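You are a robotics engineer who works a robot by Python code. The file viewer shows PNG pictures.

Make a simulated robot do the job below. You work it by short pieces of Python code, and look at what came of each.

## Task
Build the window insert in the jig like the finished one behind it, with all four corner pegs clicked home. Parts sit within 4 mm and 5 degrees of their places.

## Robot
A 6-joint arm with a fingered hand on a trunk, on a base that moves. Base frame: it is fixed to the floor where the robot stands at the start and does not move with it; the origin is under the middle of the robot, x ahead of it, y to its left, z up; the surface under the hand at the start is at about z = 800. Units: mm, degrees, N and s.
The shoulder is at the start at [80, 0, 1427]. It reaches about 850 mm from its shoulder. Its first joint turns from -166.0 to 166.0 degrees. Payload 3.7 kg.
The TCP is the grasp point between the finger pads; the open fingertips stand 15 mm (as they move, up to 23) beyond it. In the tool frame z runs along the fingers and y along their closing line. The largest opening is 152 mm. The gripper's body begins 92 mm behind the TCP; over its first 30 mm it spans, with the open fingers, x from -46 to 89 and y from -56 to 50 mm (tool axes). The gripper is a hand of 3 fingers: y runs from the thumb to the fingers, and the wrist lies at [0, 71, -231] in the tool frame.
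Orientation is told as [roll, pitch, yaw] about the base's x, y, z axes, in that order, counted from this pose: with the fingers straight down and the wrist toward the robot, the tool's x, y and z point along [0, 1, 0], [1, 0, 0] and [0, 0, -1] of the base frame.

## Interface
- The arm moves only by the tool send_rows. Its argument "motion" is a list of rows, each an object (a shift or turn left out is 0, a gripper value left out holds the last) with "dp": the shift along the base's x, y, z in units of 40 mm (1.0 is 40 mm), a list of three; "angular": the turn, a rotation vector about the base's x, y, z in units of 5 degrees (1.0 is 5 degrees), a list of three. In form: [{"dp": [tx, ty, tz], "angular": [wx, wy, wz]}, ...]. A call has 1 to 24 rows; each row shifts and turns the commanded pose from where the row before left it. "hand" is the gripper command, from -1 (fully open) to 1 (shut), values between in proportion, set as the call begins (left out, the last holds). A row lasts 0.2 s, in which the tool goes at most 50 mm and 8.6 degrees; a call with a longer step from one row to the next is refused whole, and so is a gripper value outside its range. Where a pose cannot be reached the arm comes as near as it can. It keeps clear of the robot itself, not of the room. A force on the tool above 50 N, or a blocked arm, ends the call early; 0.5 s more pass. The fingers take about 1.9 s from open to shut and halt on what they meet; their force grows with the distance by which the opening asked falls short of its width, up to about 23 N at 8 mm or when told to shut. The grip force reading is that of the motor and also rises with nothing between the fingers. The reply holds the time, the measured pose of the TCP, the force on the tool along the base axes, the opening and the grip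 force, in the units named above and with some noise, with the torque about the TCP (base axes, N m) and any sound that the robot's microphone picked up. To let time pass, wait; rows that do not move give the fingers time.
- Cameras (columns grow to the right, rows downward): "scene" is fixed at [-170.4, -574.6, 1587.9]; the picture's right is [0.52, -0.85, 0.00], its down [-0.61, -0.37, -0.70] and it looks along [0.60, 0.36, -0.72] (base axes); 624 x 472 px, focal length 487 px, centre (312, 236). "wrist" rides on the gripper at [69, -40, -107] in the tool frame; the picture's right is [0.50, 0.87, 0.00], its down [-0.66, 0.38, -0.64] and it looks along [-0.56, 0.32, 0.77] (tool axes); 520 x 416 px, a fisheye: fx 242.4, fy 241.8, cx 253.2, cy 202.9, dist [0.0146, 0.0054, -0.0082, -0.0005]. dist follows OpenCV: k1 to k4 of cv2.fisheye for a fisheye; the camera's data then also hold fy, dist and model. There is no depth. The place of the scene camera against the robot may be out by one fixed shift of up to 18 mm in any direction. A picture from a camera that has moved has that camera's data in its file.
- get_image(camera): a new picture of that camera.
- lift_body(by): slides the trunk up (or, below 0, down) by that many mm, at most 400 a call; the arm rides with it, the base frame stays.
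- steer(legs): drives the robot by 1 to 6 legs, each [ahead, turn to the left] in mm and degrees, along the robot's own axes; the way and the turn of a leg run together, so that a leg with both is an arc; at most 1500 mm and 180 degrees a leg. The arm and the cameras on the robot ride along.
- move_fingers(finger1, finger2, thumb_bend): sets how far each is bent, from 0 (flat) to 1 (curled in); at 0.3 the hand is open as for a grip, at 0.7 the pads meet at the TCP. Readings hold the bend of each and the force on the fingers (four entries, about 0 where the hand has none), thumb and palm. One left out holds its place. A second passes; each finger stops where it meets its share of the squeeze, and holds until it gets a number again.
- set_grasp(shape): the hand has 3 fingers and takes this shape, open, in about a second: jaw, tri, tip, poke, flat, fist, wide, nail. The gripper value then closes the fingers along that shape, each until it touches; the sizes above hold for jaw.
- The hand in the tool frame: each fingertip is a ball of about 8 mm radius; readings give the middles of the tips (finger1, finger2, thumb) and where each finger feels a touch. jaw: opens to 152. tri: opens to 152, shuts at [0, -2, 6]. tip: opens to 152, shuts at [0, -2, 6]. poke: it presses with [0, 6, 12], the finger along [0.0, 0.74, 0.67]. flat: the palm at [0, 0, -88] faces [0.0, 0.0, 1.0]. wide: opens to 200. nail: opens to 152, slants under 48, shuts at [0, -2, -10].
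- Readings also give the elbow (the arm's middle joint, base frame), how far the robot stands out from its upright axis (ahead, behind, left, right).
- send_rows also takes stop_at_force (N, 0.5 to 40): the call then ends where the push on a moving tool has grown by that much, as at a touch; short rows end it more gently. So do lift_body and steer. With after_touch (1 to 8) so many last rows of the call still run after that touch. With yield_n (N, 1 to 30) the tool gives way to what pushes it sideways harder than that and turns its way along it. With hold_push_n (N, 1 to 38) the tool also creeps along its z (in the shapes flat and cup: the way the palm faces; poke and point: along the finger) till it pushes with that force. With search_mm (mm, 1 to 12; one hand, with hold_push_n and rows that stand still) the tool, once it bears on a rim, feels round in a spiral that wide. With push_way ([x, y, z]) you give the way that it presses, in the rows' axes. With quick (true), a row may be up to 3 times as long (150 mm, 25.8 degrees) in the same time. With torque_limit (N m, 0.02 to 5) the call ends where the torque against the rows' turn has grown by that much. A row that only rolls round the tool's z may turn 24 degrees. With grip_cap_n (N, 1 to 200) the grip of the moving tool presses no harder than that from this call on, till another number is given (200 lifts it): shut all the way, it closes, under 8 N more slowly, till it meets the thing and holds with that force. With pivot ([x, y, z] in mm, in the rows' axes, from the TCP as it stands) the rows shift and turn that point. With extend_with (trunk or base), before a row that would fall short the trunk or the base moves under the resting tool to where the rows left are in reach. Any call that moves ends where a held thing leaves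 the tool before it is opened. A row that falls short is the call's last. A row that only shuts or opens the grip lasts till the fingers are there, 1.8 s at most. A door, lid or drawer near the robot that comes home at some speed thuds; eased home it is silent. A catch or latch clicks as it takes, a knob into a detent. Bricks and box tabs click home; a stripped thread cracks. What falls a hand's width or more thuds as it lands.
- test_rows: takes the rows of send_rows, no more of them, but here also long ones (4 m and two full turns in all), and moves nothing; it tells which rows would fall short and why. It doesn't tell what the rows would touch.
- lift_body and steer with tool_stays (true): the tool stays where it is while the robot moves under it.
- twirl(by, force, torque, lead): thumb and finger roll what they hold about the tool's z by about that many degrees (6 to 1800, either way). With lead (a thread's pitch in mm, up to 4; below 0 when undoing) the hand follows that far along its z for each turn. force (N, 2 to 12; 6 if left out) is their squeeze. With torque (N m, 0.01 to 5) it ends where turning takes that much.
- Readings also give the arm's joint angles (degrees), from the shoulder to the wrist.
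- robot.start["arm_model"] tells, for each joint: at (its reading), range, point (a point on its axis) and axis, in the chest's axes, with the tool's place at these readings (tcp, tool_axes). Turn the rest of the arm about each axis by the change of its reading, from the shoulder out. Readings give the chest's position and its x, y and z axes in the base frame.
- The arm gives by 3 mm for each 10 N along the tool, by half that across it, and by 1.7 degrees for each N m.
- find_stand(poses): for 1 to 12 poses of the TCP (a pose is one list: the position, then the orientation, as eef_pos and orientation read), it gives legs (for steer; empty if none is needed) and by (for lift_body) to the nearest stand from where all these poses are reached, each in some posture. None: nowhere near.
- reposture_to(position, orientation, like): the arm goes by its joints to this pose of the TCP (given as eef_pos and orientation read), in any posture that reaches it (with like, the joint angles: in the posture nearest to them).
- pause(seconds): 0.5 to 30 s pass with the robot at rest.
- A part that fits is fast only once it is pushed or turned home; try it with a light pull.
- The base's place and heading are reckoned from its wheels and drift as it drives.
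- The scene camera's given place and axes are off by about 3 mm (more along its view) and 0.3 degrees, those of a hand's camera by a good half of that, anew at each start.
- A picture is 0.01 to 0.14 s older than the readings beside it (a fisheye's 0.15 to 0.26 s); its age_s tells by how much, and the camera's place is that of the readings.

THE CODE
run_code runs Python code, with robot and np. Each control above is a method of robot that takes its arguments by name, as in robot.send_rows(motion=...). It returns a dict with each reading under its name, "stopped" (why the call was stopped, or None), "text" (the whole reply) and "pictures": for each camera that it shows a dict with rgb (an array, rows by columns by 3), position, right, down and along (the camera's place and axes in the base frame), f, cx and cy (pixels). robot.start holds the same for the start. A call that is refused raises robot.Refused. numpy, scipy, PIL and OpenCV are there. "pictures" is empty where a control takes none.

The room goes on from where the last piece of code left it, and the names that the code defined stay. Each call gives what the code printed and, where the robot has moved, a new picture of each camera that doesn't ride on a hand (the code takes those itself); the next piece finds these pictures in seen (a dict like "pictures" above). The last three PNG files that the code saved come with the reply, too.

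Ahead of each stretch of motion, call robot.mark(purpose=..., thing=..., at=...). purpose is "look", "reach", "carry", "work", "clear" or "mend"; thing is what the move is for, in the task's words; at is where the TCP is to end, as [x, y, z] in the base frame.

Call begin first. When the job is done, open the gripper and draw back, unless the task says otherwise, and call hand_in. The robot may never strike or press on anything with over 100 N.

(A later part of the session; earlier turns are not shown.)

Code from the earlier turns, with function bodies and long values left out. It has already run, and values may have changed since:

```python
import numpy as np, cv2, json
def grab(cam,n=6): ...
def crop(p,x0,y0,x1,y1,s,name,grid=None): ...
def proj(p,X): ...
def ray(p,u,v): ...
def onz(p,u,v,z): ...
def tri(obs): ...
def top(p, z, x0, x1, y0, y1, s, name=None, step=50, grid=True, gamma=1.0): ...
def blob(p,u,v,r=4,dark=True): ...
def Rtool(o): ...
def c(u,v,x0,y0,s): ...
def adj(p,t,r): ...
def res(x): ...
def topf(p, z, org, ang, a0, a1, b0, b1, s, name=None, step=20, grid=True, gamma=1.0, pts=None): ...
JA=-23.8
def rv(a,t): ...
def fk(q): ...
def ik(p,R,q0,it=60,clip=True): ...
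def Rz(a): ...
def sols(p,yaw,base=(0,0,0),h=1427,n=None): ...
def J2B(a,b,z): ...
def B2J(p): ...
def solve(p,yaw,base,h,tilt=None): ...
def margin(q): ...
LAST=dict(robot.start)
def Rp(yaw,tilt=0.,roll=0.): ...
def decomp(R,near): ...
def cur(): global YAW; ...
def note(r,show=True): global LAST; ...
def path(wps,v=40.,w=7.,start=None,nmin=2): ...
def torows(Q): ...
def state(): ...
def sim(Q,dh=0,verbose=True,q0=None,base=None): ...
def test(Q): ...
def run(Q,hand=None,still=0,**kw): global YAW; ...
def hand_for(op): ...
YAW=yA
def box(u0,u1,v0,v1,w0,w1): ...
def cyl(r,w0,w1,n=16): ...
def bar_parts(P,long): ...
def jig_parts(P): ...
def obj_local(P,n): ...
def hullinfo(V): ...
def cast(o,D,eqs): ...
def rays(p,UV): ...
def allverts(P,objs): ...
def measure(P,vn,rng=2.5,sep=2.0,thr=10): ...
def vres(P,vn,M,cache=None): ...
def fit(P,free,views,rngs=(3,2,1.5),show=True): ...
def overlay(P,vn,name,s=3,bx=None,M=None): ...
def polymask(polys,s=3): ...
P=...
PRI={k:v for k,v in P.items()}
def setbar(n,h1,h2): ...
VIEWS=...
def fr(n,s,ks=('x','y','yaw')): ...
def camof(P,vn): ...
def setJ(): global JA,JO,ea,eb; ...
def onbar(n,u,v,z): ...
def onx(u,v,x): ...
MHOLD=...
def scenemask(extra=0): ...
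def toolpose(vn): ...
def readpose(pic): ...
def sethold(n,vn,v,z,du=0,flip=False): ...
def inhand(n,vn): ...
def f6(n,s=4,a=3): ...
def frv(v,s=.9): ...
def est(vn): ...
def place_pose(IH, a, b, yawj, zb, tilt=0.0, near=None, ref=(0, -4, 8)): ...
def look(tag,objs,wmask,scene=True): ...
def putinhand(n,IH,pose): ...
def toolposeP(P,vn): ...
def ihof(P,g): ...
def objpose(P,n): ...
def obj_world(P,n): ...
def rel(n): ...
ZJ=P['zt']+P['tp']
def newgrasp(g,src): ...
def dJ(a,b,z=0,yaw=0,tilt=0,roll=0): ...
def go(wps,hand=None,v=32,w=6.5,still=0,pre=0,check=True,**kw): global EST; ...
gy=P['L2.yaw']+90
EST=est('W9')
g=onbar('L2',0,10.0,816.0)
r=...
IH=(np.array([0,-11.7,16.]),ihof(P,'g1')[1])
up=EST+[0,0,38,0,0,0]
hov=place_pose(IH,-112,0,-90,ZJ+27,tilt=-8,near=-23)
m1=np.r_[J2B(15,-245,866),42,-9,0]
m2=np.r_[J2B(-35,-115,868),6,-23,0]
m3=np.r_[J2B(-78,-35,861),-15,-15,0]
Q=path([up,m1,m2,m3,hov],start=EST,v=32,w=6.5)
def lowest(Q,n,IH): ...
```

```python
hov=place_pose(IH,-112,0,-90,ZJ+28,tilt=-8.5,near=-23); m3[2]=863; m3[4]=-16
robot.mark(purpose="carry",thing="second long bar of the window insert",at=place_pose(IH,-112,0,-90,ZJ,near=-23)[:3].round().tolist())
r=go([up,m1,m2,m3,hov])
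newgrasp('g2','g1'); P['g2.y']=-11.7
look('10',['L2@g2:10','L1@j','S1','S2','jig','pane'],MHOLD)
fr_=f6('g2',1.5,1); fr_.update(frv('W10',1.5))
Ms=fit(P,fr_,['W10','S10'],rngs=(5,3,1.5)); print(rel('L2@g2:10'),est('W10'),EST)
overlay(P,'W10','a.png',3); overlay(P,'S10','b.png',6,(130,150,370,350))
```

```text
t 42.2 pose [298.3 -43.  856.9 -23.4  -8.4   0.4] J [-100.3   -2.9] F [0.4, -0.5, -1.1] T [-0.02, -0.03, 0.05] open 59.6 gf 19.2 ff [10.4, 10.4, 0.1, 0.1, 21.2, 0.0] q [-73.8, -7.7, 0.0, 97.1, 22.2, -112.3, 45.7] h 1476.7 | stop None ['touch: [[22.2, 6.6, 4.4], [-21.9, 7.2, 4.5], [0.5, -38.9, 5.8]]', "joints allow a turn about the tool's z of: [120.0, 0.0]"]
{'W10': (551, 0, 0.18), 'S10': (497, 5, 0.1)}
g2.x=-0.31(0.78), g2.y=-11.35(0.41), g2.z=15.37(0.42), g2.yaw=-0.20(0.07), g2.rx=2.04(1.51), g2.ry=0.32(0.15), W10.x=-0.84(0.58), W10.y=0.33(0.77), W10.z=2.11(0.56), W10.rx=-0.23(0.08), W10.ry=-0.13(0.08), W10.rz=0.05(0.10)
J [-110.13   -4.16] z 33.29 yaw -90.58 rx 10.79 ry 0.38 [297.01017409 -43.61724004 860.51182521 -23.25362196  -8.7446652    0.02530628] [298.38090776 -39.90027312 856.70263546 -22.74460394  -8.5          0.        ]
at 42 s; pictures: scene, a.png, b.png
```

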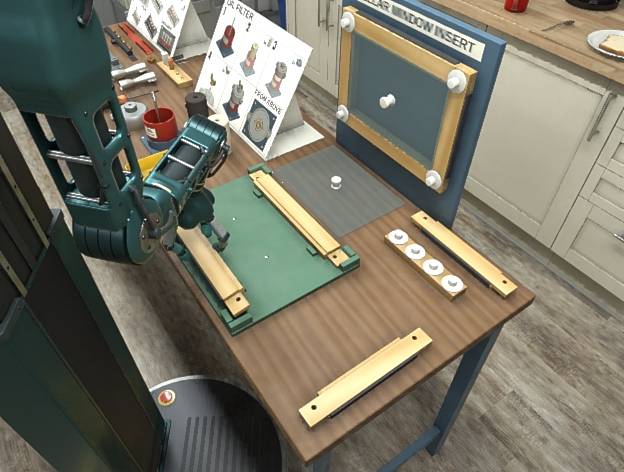

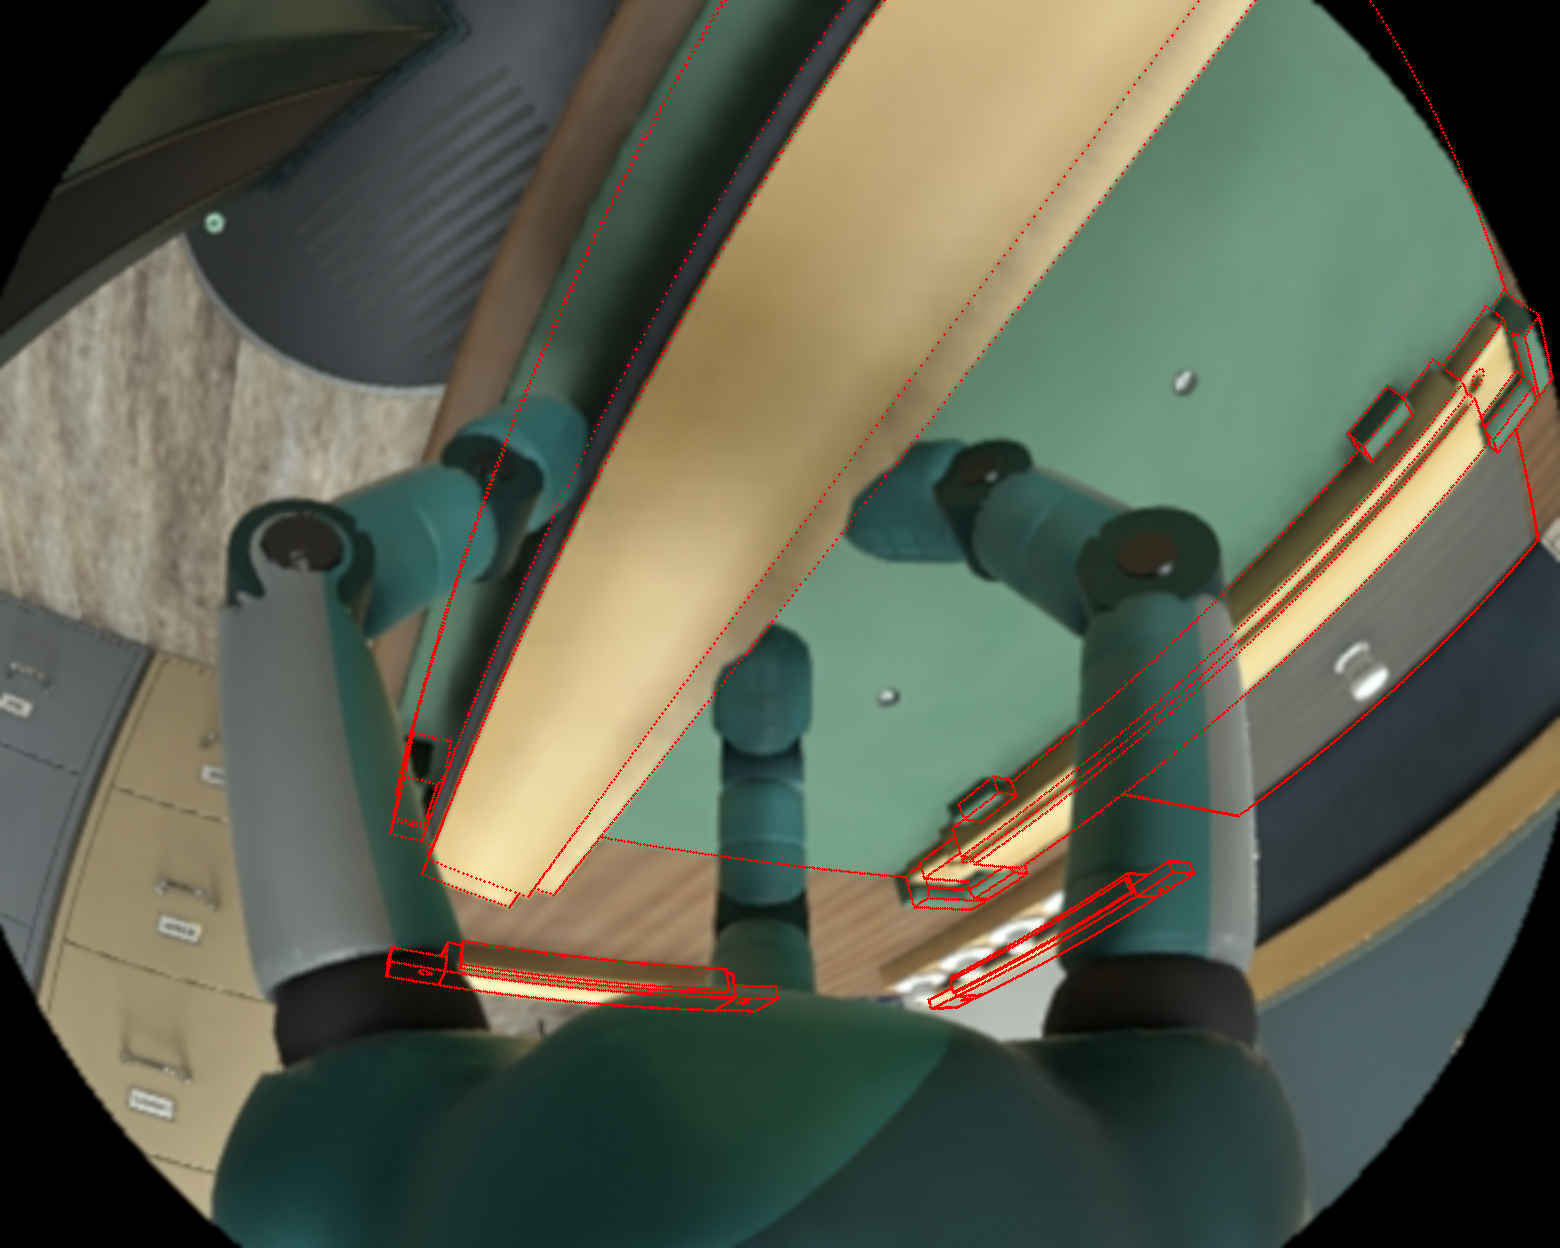

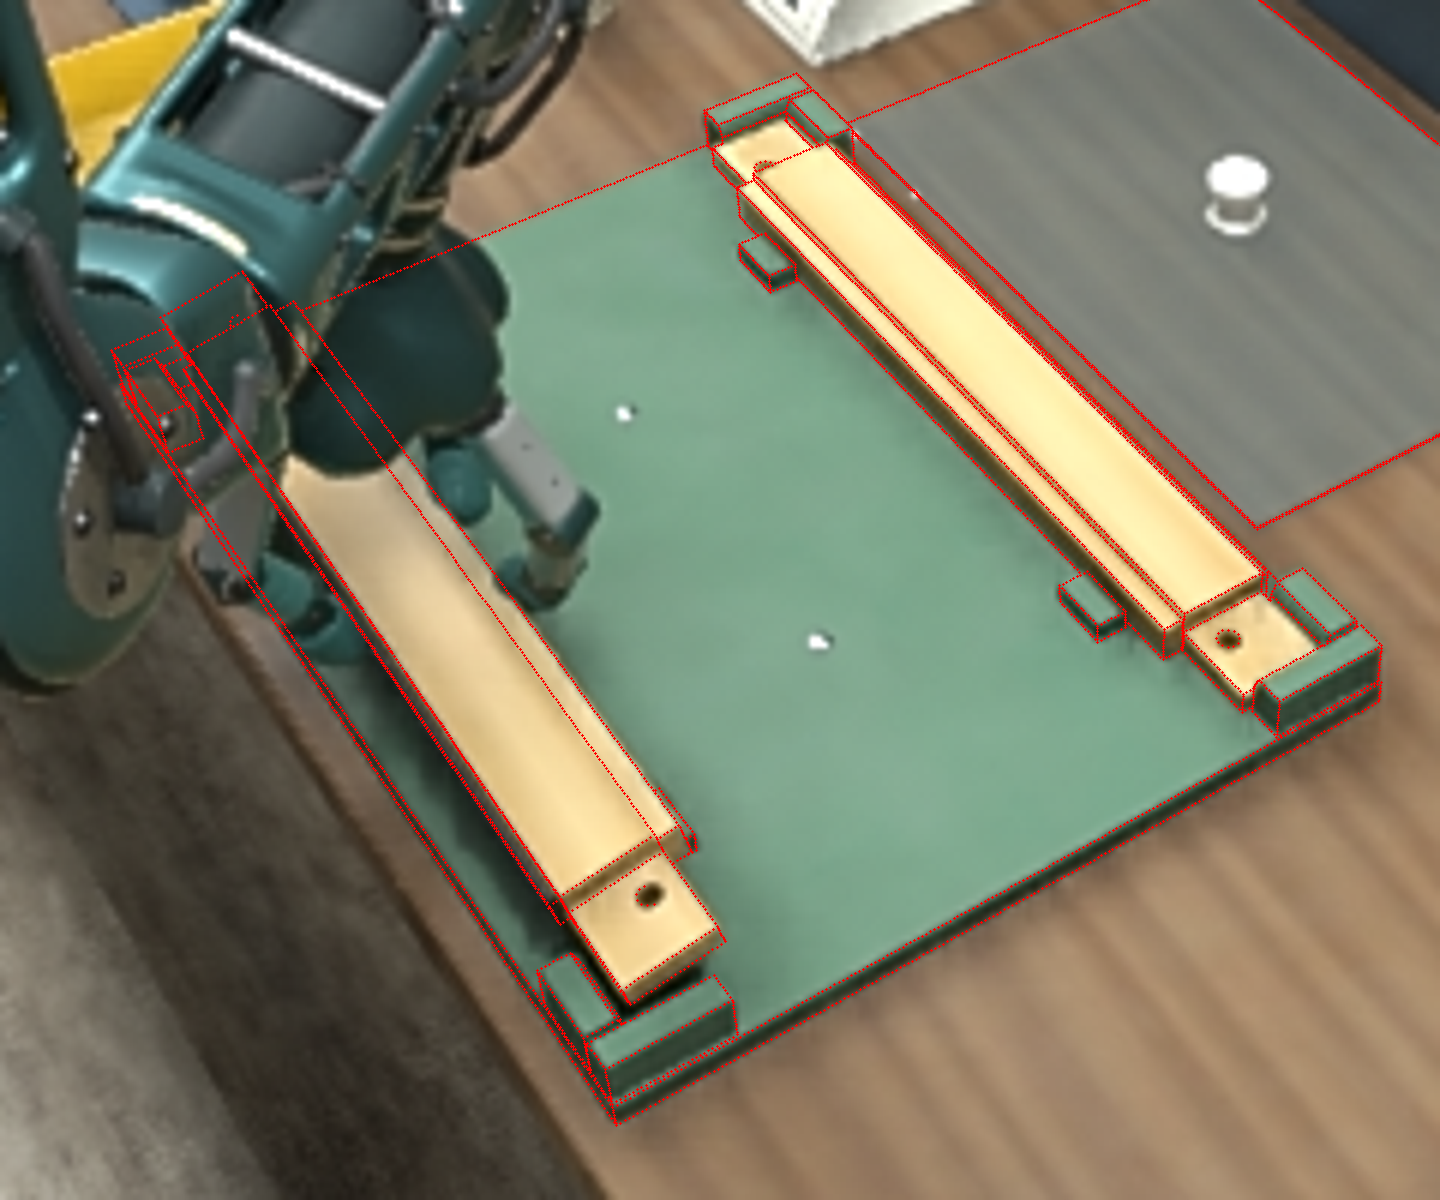

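```python
def frv(v,s=1.2,a=.25):
    d={v+'.'+k:s for k in 'xyz'}; d.update({v+'.r'+k:a for k in 'xyz'})
    for k in d: PRI[k]=0
    return d
for k in frv('W10'): P[k]=0
Ms=fit(P,frv('W10',2,.4),['W10'],rngs=(6,4,3,2))
P['L1@j.z']=0
fr_=f6('g2',1.5,1); fr_.update(frv('W10',2,.4)); fr_.update(fr('L1@j',1,('x','y','z','yaw')))
Ms=fit(P,fr_,['W10','S10','W9'],rngs=(4,3,1.5)); print(rel('L2@g2:10'),est('W10'),EST,cur())
overlay(P,'W10','a.png',3,M=Ms['W10']); overlay(P,'S10','b.png',6,(130,150,370,350))
```

```text
code4:12: RuntimeWarning: invalid value encountered in scalar divide
  u=u0+(w*xx).sum()/w.sum(); v=v0+(w*yy).sum()/w.sum()
{'W10': (590, 0, 0.12)}
W10.x=0.75(0.92), W10.y=0.47(1.18), W10.z=-1.42(0.67), W10.rx=-0.82(0.09), W10.ry=-0.47(0.08), W10.rz=0.72(0.16)
{'W10': (599, 0, 0.12), 'S10': (483, 5, 0.1), 'W9': (601, 1, 0.11)}
g2.x=-0.54(0.93), g2.y=-11.29(0.42), g2.z=15.42(0.43), g2.yaw=-0.21(0.07), g2.rx=2.37(1.59), g2.ry=0.32(0.16), W10.x=0.52(0.94), W10.y=1.30(1.04), W10.z=-0.19(0.77), W10.rx=-0.72(0.10), W10.ry=-0.43(0.07), W10.rz=0.69(0.16), L1@j.x=112.55(0.36), L1@j.y=0.82(0.45), L1@j.z=0.74(0.30), L1@j.yaw=90.11(0.10)
J [-107.43   -3.1 ] z 31.76 yaw -89.94 rx 11.59 ry 0.04 [299.88198484 -43.21413777 859.09015952 -22.55550329  -9.21583274  -0.31055047] [298.38090776 -39.90027312 856.70263546 -22.74460394  -8.5          0.        ] [298.3 -43.  856.9 -23.4  -8.4   0.4]
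at 42 s; pictures: a.png, b.png
```

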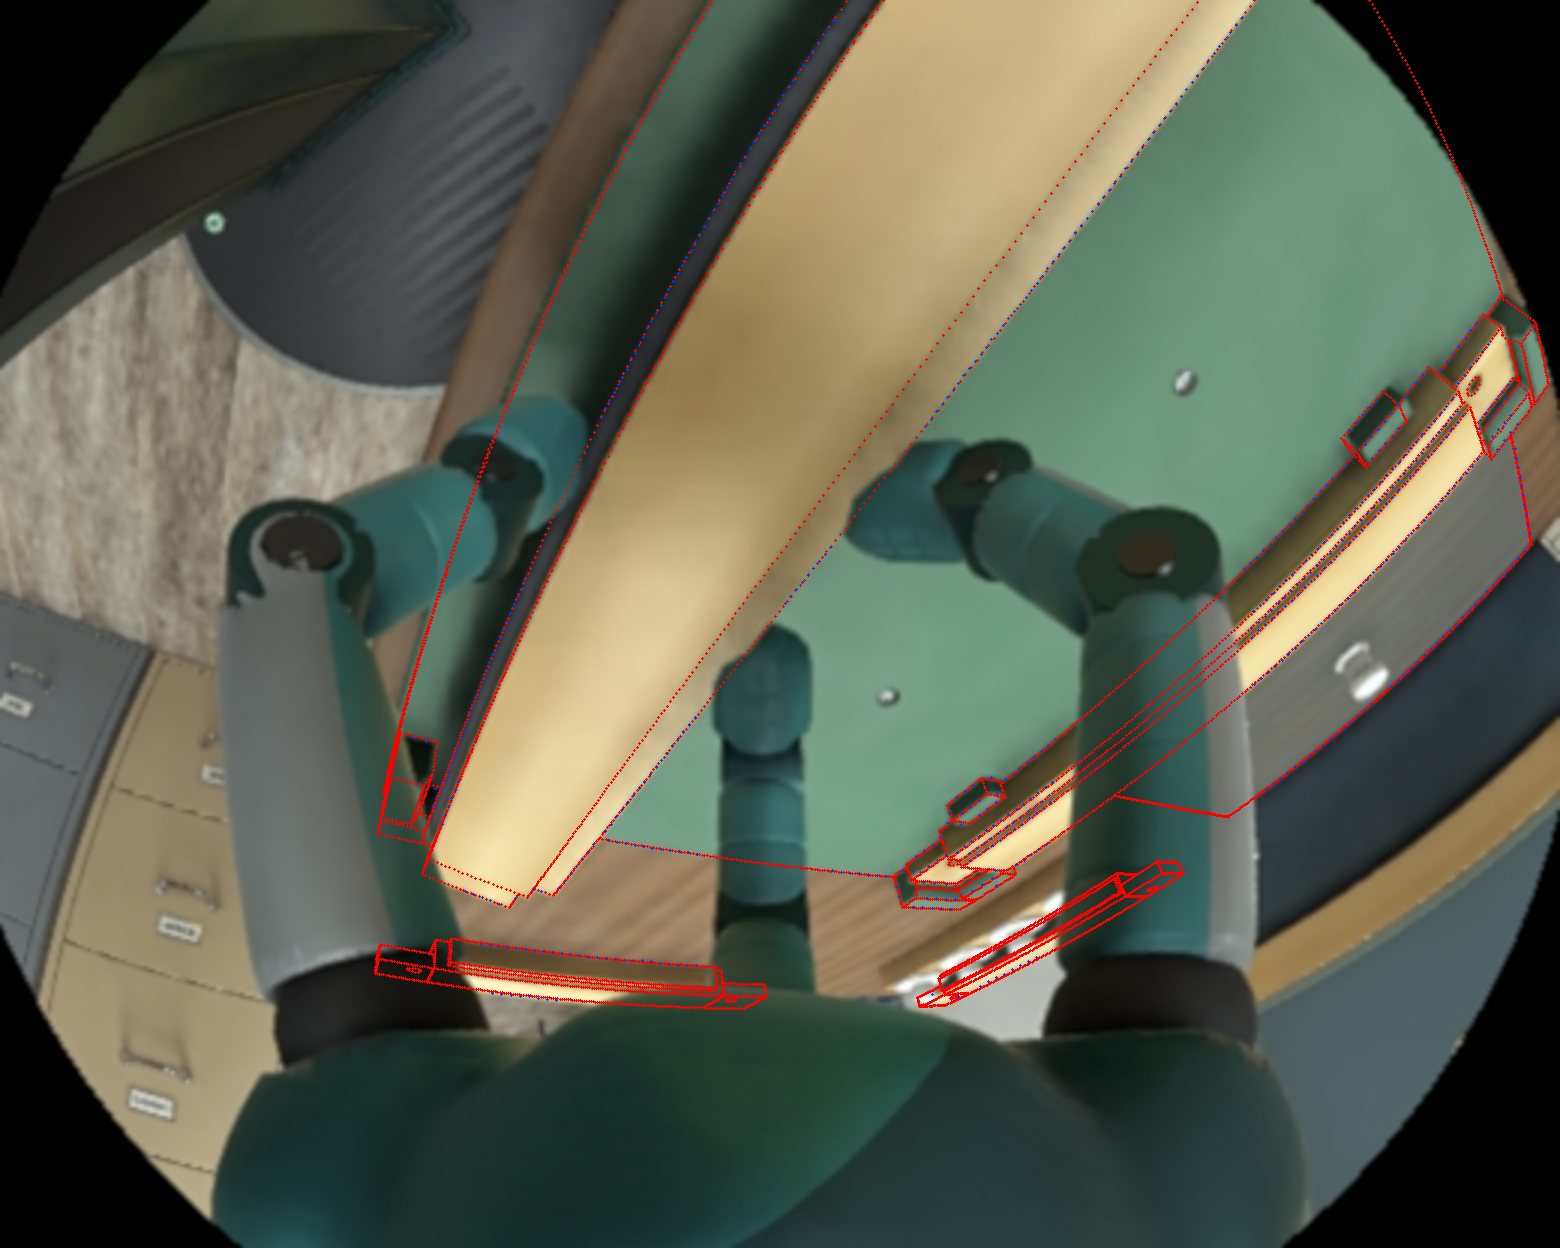

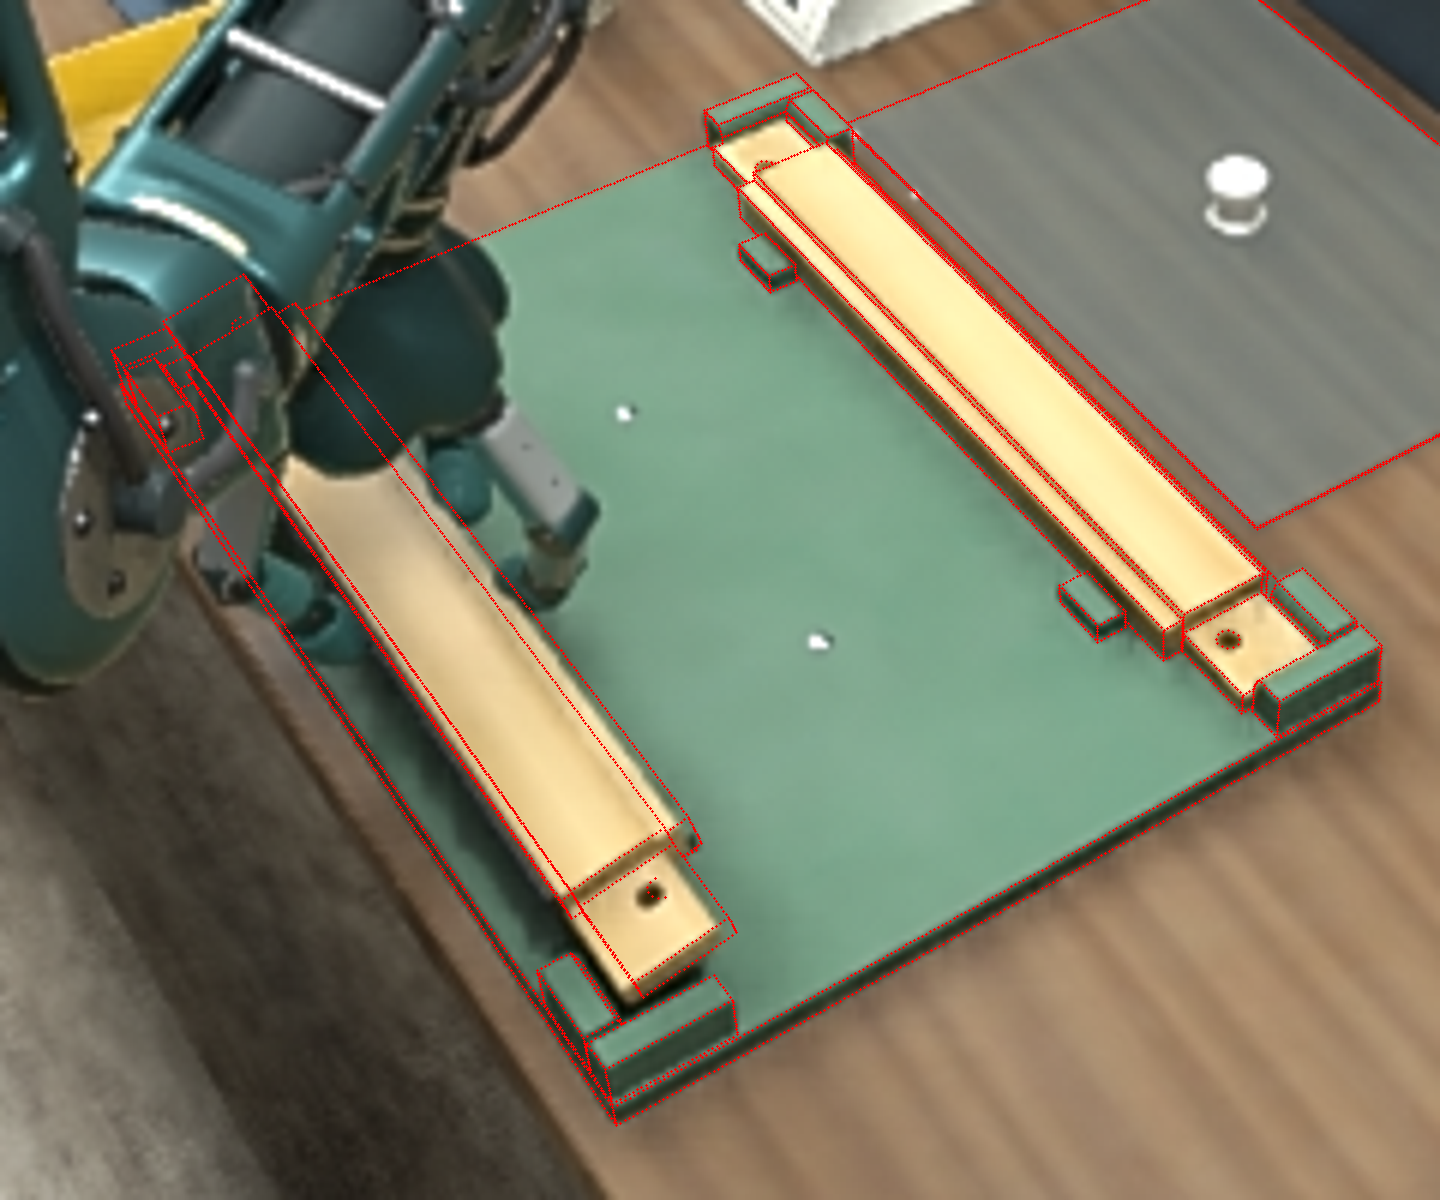

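```python
def look(tag,objs,wmask,scene=True,wait=True):
    if wait: note(robot.pause(seconds=.5))
    VIEWS['W'+tag]=dict(pic=grab('wrist',5),cam='wrist',objs=objs,mask=wmask)
    if scene: VIEWS['S'+tag]=dict(pic=grab('scene',5),cam='scene',stand=1,objs=objs,mask=scenemask())
look('11',['L2@g2:11','L1@j','S1','S2','jig','pane'],MHOLD)
fr_=f6('g2',1.5,1); fr_.update(frv('W11')); fr_.update(fr('L1@j',1,('x','y','z','yaw')))
Ms=fit(P,fr_,['W11','S11'],rngs=(5,3,1.5)); print(rel('L2@g2:11'),est('W11'),EST,cur())
overlay(P,'W11','a.png',3,M=Ms['W11']); overlay(P,'S11','b.png',6,(130,150,370,350))
```

```text
t 42.7 pose [298.1 -43.5 857.1 -23.1  -8.5   0.3] J [-100.3   -3.4] F [-1.1, 0.1, -1.0] T [0.02, -0.05, 0.0] open 59.6 gf 19.1 ff [10.5, 10.3, 0.1, 0.0, 21.2, 0.0] q [-73.7, -7.7, 0.0, 97.1, 22.2, -112.5, 45.6] h 1476.6 | stop None ['mean force: [-0.17, 0.01, -1.29]', 'touch: [[21.7, 6.9, 5.2], [-22.4, 6.4, 4.7], [-0.1, -39.0, 6.4]]']
{'W11': (590, 0, 0.13), 'S11': (496, 5, 0.08)}
g2.x=-0.10(0.76), g2.y=-11.32(0.42), g2.z=15.34(0.42), g2.yaw=-0.21(0.07), g2.rx=2.27(1.63), g2.ry=0.29(0.15), W11.x=0.86(0.64), W11.y=1.13(0.71), W11.z=-0.23(0.61), W11.rx=0.20(0.08), W11.ry=0.09(0.07), W11.rz=0.17(0.12), L1@j.x=112.39(0.41), L1@j.y=0.31(0.52), L1@j.z=0.82(0.34), L1@j.yaw=90.09(0.13)
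J [-109.47   -2.27] z 30.49 yaw -90.42 rx 10.53 ry 0.59 [298.35971969 -42.41202797 857.59377037 -23.11981304  -8.26321737   0.27917238] [298.38090776 -39.90027312 856.70263546 -22.74460394  -8.5          0.        ] [298.1 -43.5 857.1 -23.1  -8.5   0.3]
at 43 s; pictures: scene, a.png, b.png
```

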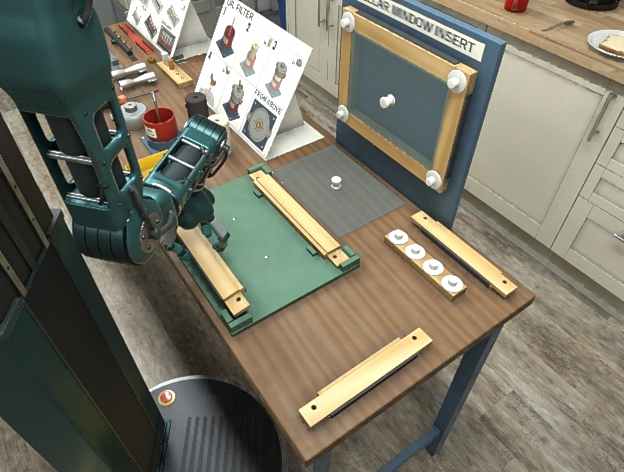

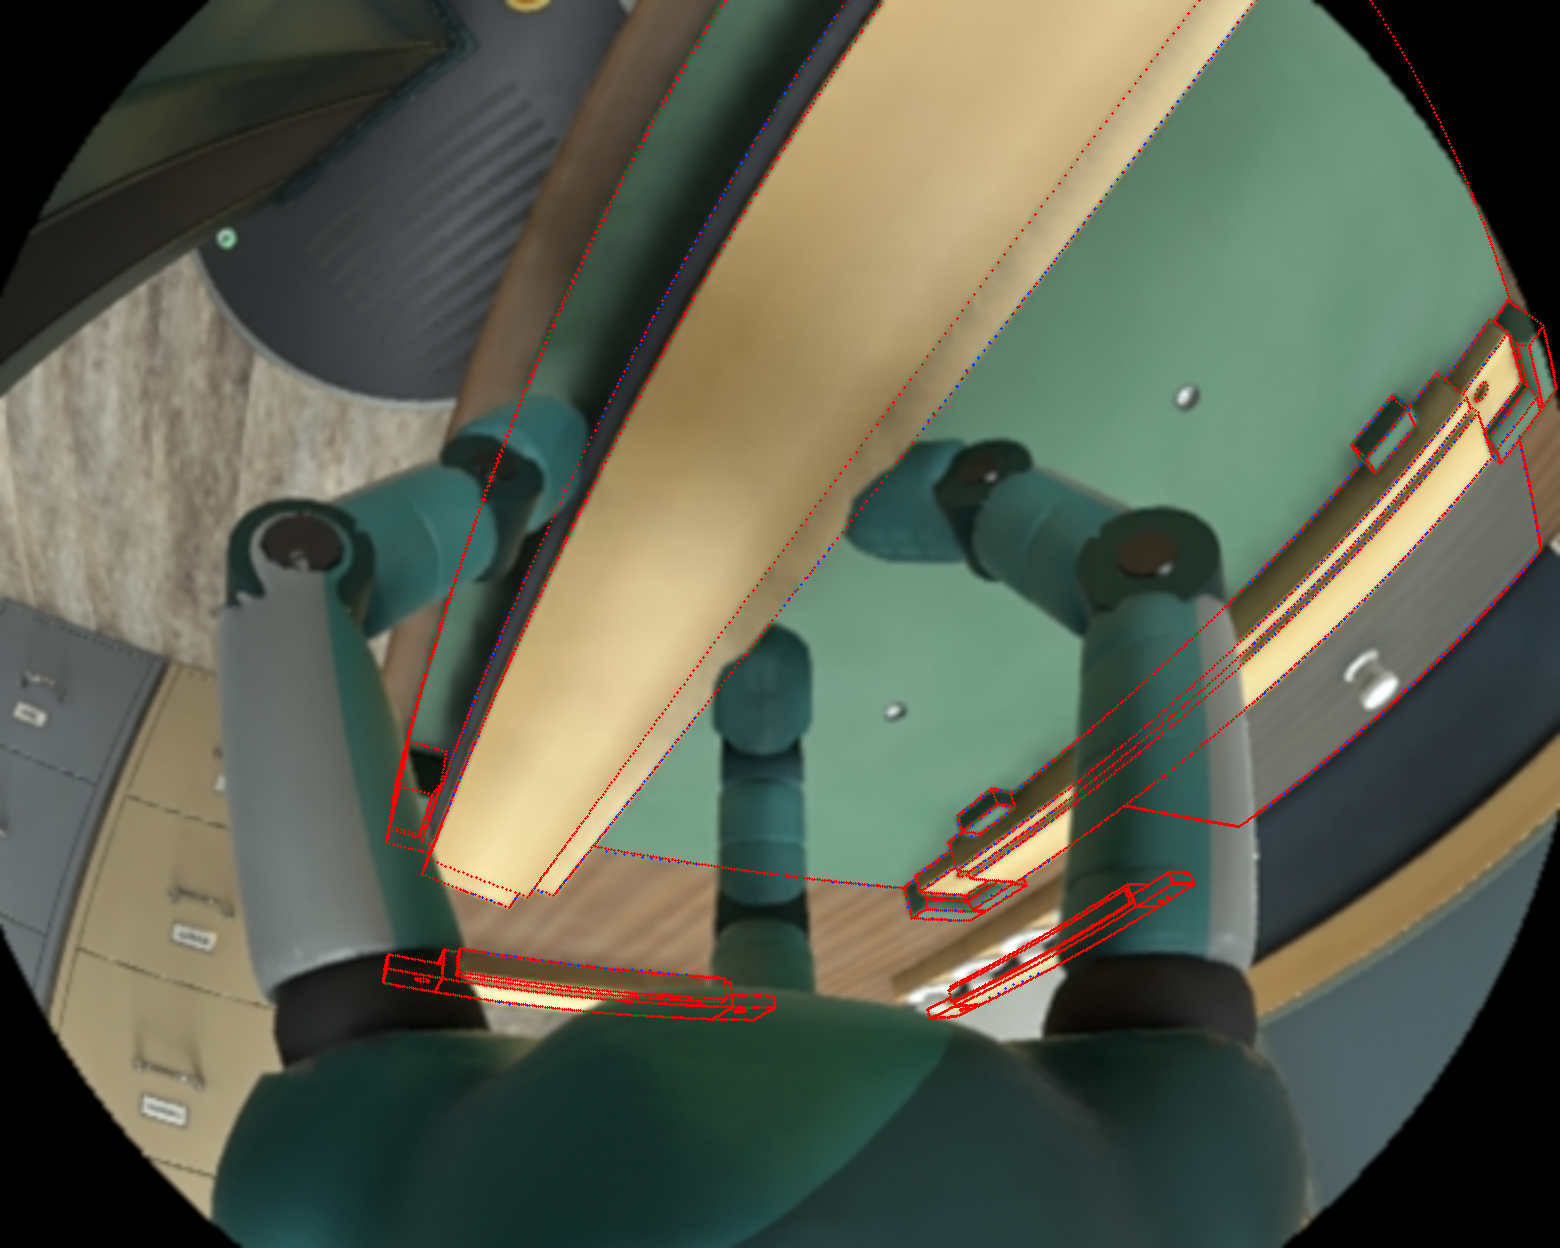

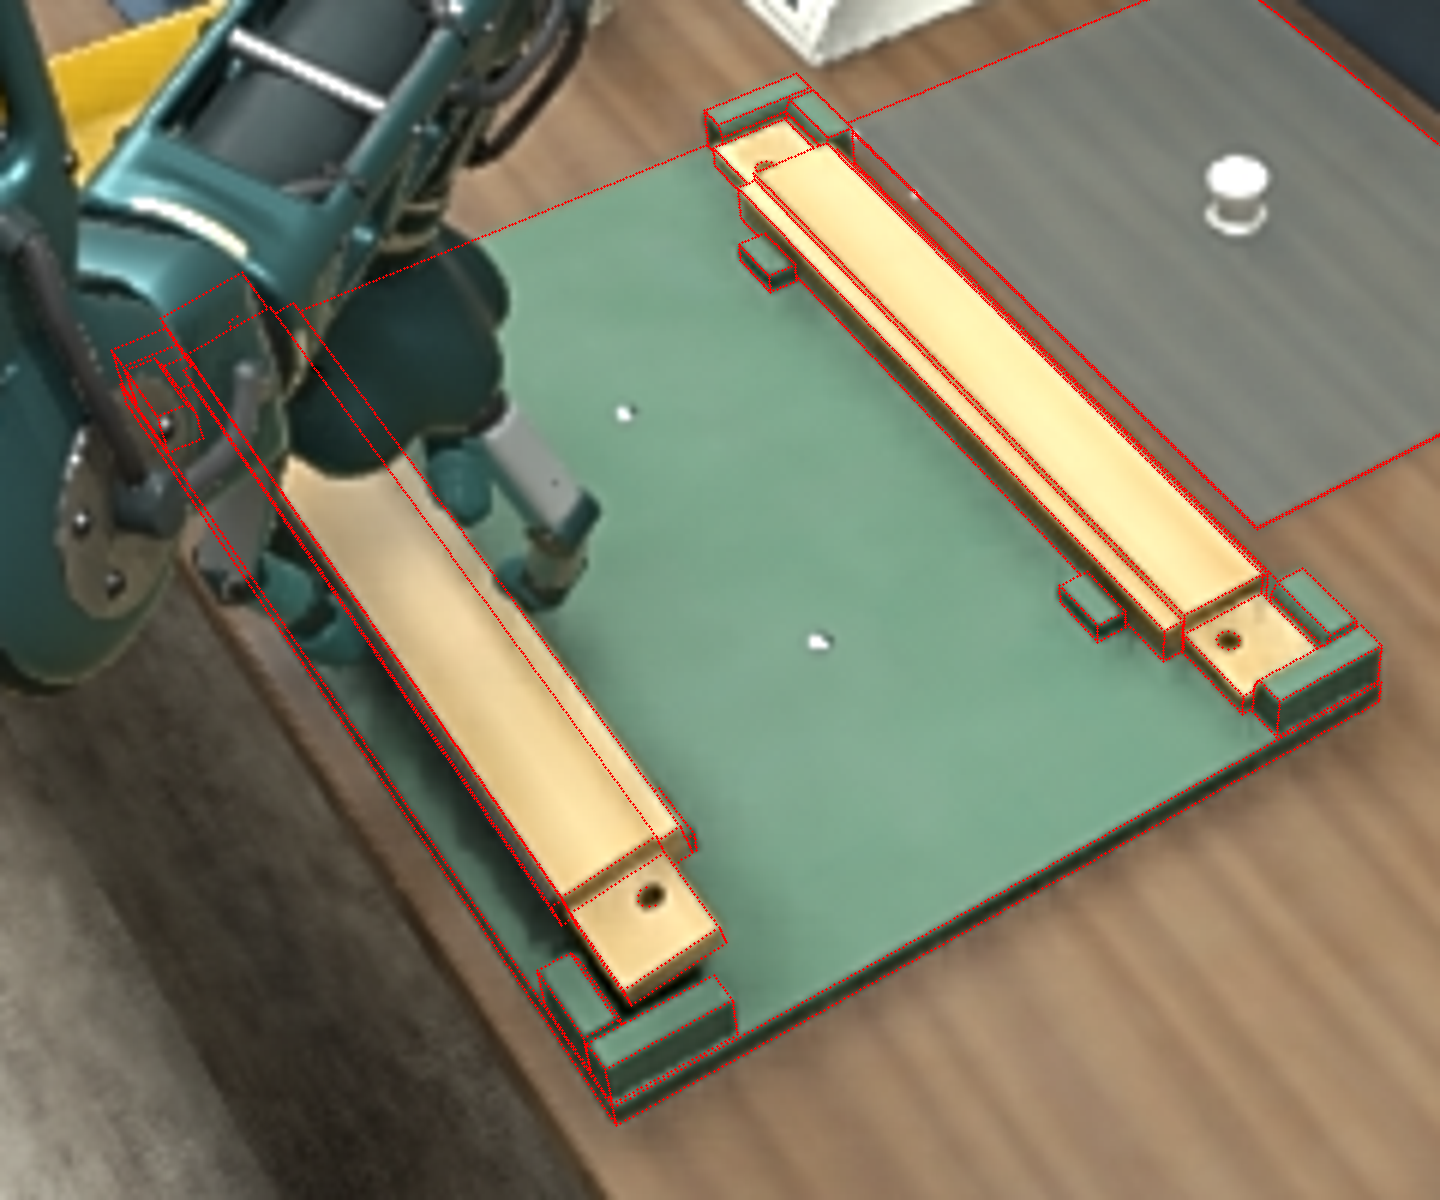

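```python
def place_pose(IH,a,b,yawj,zb,tilt=0.,near=None,ref=(0,-4,3),level=True):
    to,Ro=IH; ref=np.array(ref,float); Xt=to+Ro@ref
    Rw=Rz(JA+yawj); Xw=J2B(a,b,zb)+Rw@ref; roll=0.
    if level:
        f=lambda ro:(Rp(0,tilt,ro)@Ro[:,0])[2]; roll=-f(0)/(f(1)-f(0))
    u=Rp(0,tilt,roll)@Ro[:,0]; y=JA+yawj-np.degrees(np.arctan2(u[1],u[0])); y+=360*np.round(((YAW if near is None else near)-y)/360)
    return np.r_[Xw-Rp(y,tilt,roll)@Xt,y,tilt,roll]
EST=est('W11'); IH=ihof(P,'g2')
wp=[place_pose(IH,-112.2,0,-90,ZJ+h,tilt=t) for h,t in [(24,-6),(13,-2.8),(4,-.3),(-1.2,0)]]
Q=path(wp,start=EST,v=3.5); sim(Q)
r=go(wp,v=3.5,stop_at_force=8,still=2)
newgrasp('g2b','g2')
look('12',['L2@g2b:12','L1@j','S1','S2','jig','pane'],MHOLD,wait=False)
fr_=f6('g2b',1,1); fr_.update(frv('W12'))
Ms=fit(P,fr_,['W12','S12'],rngs=(4,2,1.5)); print(rel('L2@g2b:12'),est('W12'),EST)
overlay(P,'W12','a.png',3); overlay(P,'S12','b.png',6,(130,150,370,350))
```

```text
[298 -42 858 -23  -8   0] [ -74   -8   97   22 -113   46] e0.0 m2.4 [  84 -140 1134]
[298 -42 857 -23  -8   0] [ -74   -7   96   22 -113   46] e0.0 m2.3 [  85 -139 1134]
[298 -41 855 -23  -7   0] [ -74   -7   95   23 -113   45] e0.0 m2.1 [  89 -138 1134]
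[298 -39 852 -23  -6   0] [ -74   -6   94   23 -113   45] e0.0 m1.8 [  93 -136 1134]
[298 -39 848 -23  -5   0] [ -73   -5   92   23 -113   44] e0.0 m1.7 [  97 -135 1134]
[298 -40 845 -23  -4   0] [ -72   -5   90   24 -113   44] e0.0 m1.7 [ 101 -134 1134]
[298 -40 842 -23  -3   0] [ -72   -4   89   24 -113   43] e0.0 m1.7 [ 105 -133 1134]
[299 -40 838 -23  -2   0] [ -71   -3   87   24 -113   42] e0.0 m1.8 [ 109 -132 1134]
[299 -40 835 -23  -1   0] [ -71   -2   85   24 -113   42] e0.0 m1.7 [ 113 -131 1134]
[299 -40 831 -23  -1   0] [ -70   -2   84   25 -113   41] e0.0 m1.9 [ 117 -130 1134]
[299 -40 828 -23   0   0] [ -70   -1   82   25 -113   40] e0.0 m2.3 [ 120 -130 1135]
[299 -40 826 -23   0   0] [ -70   -1   82   25 -112   40] e0.0 m2.7 [ 121 -129 1135]
[299 -40 825 -23   0   0] [ -70   -1   81   25 -112   40] e0.0 m3.0 [ 121 -129 1135]
t 45.2 pose [299.3 -39.8 835.7 -22.7  -0.8  -0.1] J [-100.6    0.5] F [1.5, -1.8, -1.0] T [0.03, -0.02, 0.0] open 59.7 gf 19.4 ff [12.7, 11.6, 0.0, 0.1, 22.7, 0.0] q [-70.4, -2.2, 0.0, 84.9, 24.7, -113.5, 41.2] h 1477.1 | stop stopped in row 10: the force on the tool changed by as much as was asked; the commanded pose now lies on the row's line, as far along as the tool got ['touch: [[22.4, 6.5, 4.8], [-21.3, 7.2, 5.2], [0.2, -39.0, 6.0]]', "joints allow a turn about the tool's z of: [120.0, 0.0]", "stopped in row 10: the force on the tool changed by as much as was asked; the commanded pose now lies on the row's line, as far along as the tool got"]
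{'W12': (642, 0, 0.16), 'S12': (471, 6, 0.12)}
g2b.x=0.01(0.64), g2b.y=-11.32(0.33), g2b.z=15.58(0.41), g2b.yaw=-0.26(0.07), g2b.rx=2.25(1.05), g2b.ry=1.44(0.16), W12.x=1.32(0.43), W12.y=-0.40(0.64), W12.z=0.15(0.35), W12.rx=-0.06(0.07), W12.ry=0.27(0.07), W12.rz=0.03(0.10)
J [-111.21    0.53] z 8.13 yaw -90.15 rx 2.89 ry 1.17 [299.85875273 -39.88643398 834.13738074 -22.7194538   -0.63953318  -0.27241157] [299.3 -39.8 835.7 -22.7  -0.8  -0.1]
at 45 s; pictures: scene, a.png, b.png
```

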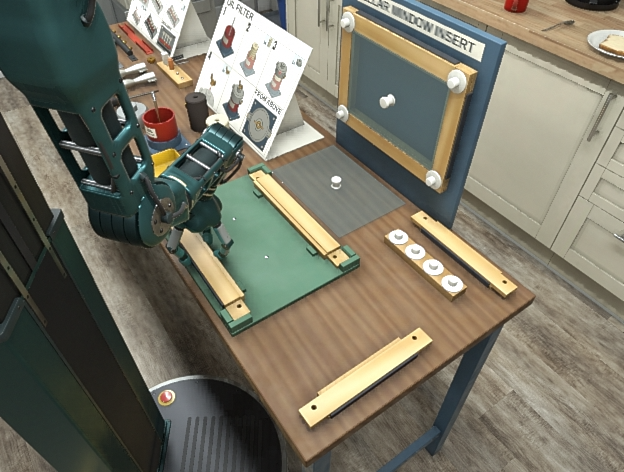

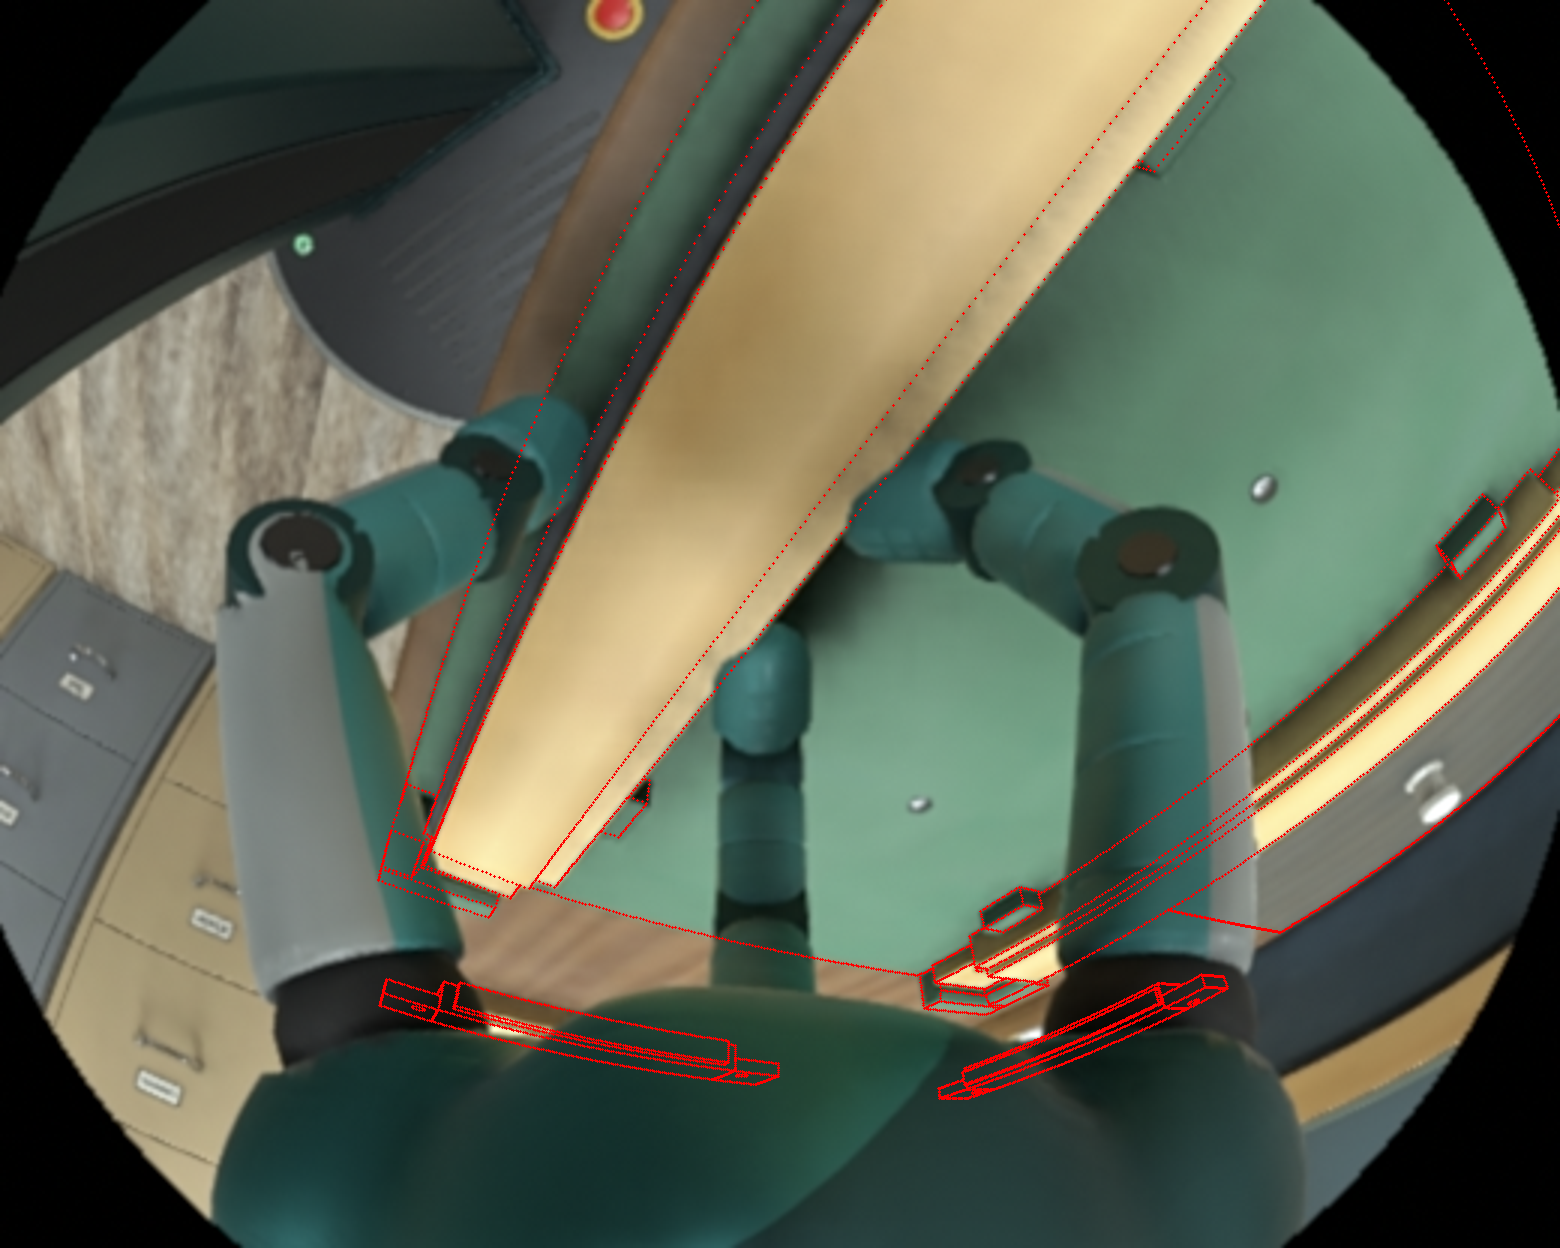

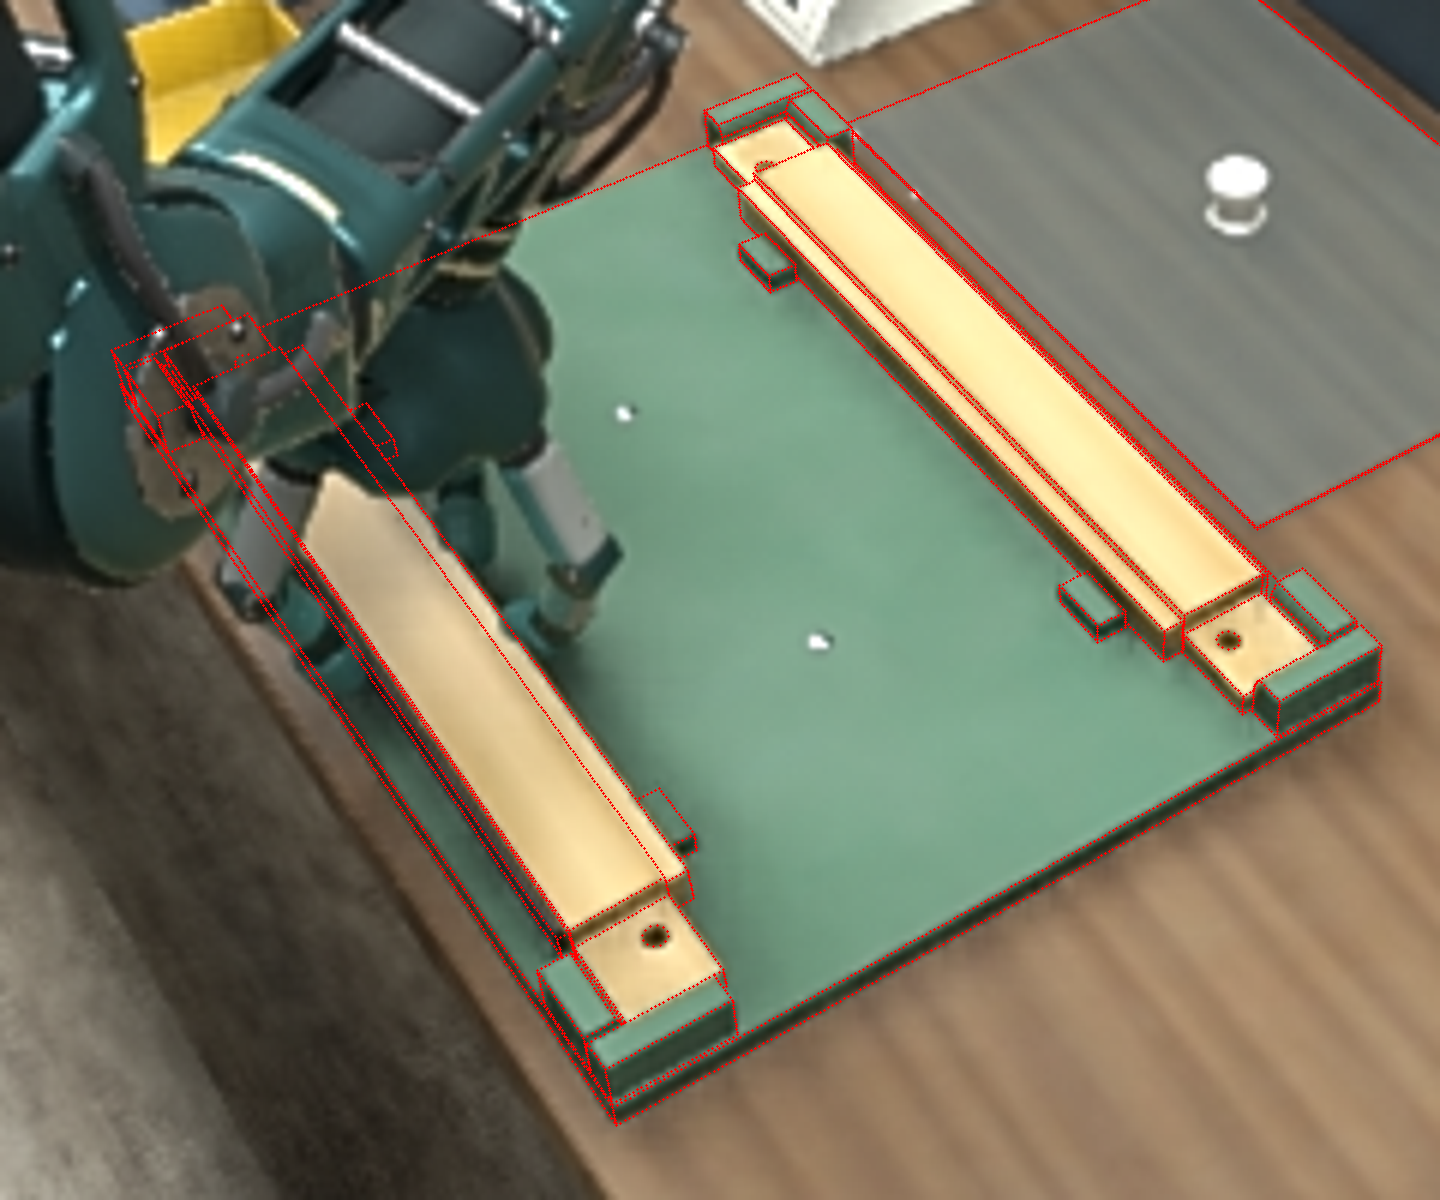

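```python
EST=est('W12')
r=go([EST+dJ(-1.2,-.4,-1,0,.3,0),EST+dJ(-1.2,-.4,-9,0,.6,0)],v=2.5,stop_at_force=10,still=3)
newgrasp('g2c','g2b'); P['g2c.ry']=.7
look('13',['L2@g2c:13','L1@j','S1','S2','jig','pane'],MHOLD,wait=r['stopped'] is not None)
fr_=f6('g2c',1,1); fr_.update(frv('W13'))
Ms=fit(P,fr_,['W13','S13'],rngs=(4,2,1.5)); print(rel('L2@g2c:13'),est('W13'),EST)
overlay(P,'W13','a.png',3); overlay(P,'S13','b.png',6,(130,150,370,350))
```

```text
t 47.1 pose [299.2 -39.9 828.1 -22.7   0.2  -0.5] J [-100.7    0.3] F [3.1, -3.4, 3.2] T [-0.1, 0.08, 0.0] open 59.8 gf 19.1 ff [13.2, 14.2, 0.0, 0.0, 22.6, 0.0] q [-70.1, -1.1, 0.0, 81.9, 24.7, -112.8, 40.6] h 1477.2 | stop None ['mean force: [3.47, -3.2, 2.01]', 'touch: [[22.0, 6.8, 4.7], [-22.5, 6.9, 5.7], [-0.4, -38.7, 6.2]]', "joints allow a turn about the tool's z of: [120.0, -10.0]"]
{'W13': (594, 0, 0.18), 'S13': (468, 6, 0.1)}
g2c.x=0.13(0.52), g2c.y=-11.50(0.37), g2c.z=15.26(0.49), g2c.yaw=-0.29(0.09), g2c.rx=1.31(1.19), g2c.ry=0.41(0.19), W13.x=1.51(0.34), W13.y=0.80(0.35), W13.z=-0.11(0.33), W13.rx=0.04(0.07), W13.ry=0.22(0.07), W13.rz=0.03(0.10)
J [-111.54    0.82] z 1.57 yaw -90.09 rx 1.06 ry -0.13 [300.05477607 -39.6862281  827.07756576 -22.62488207   0.25584456  -0.54445496] [298.59754517 -39.78971022 825.13738074 -22.7194538   -0.03953318  -0.27241157]
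at 47 s; pictures: scene, a.png, b.png
```

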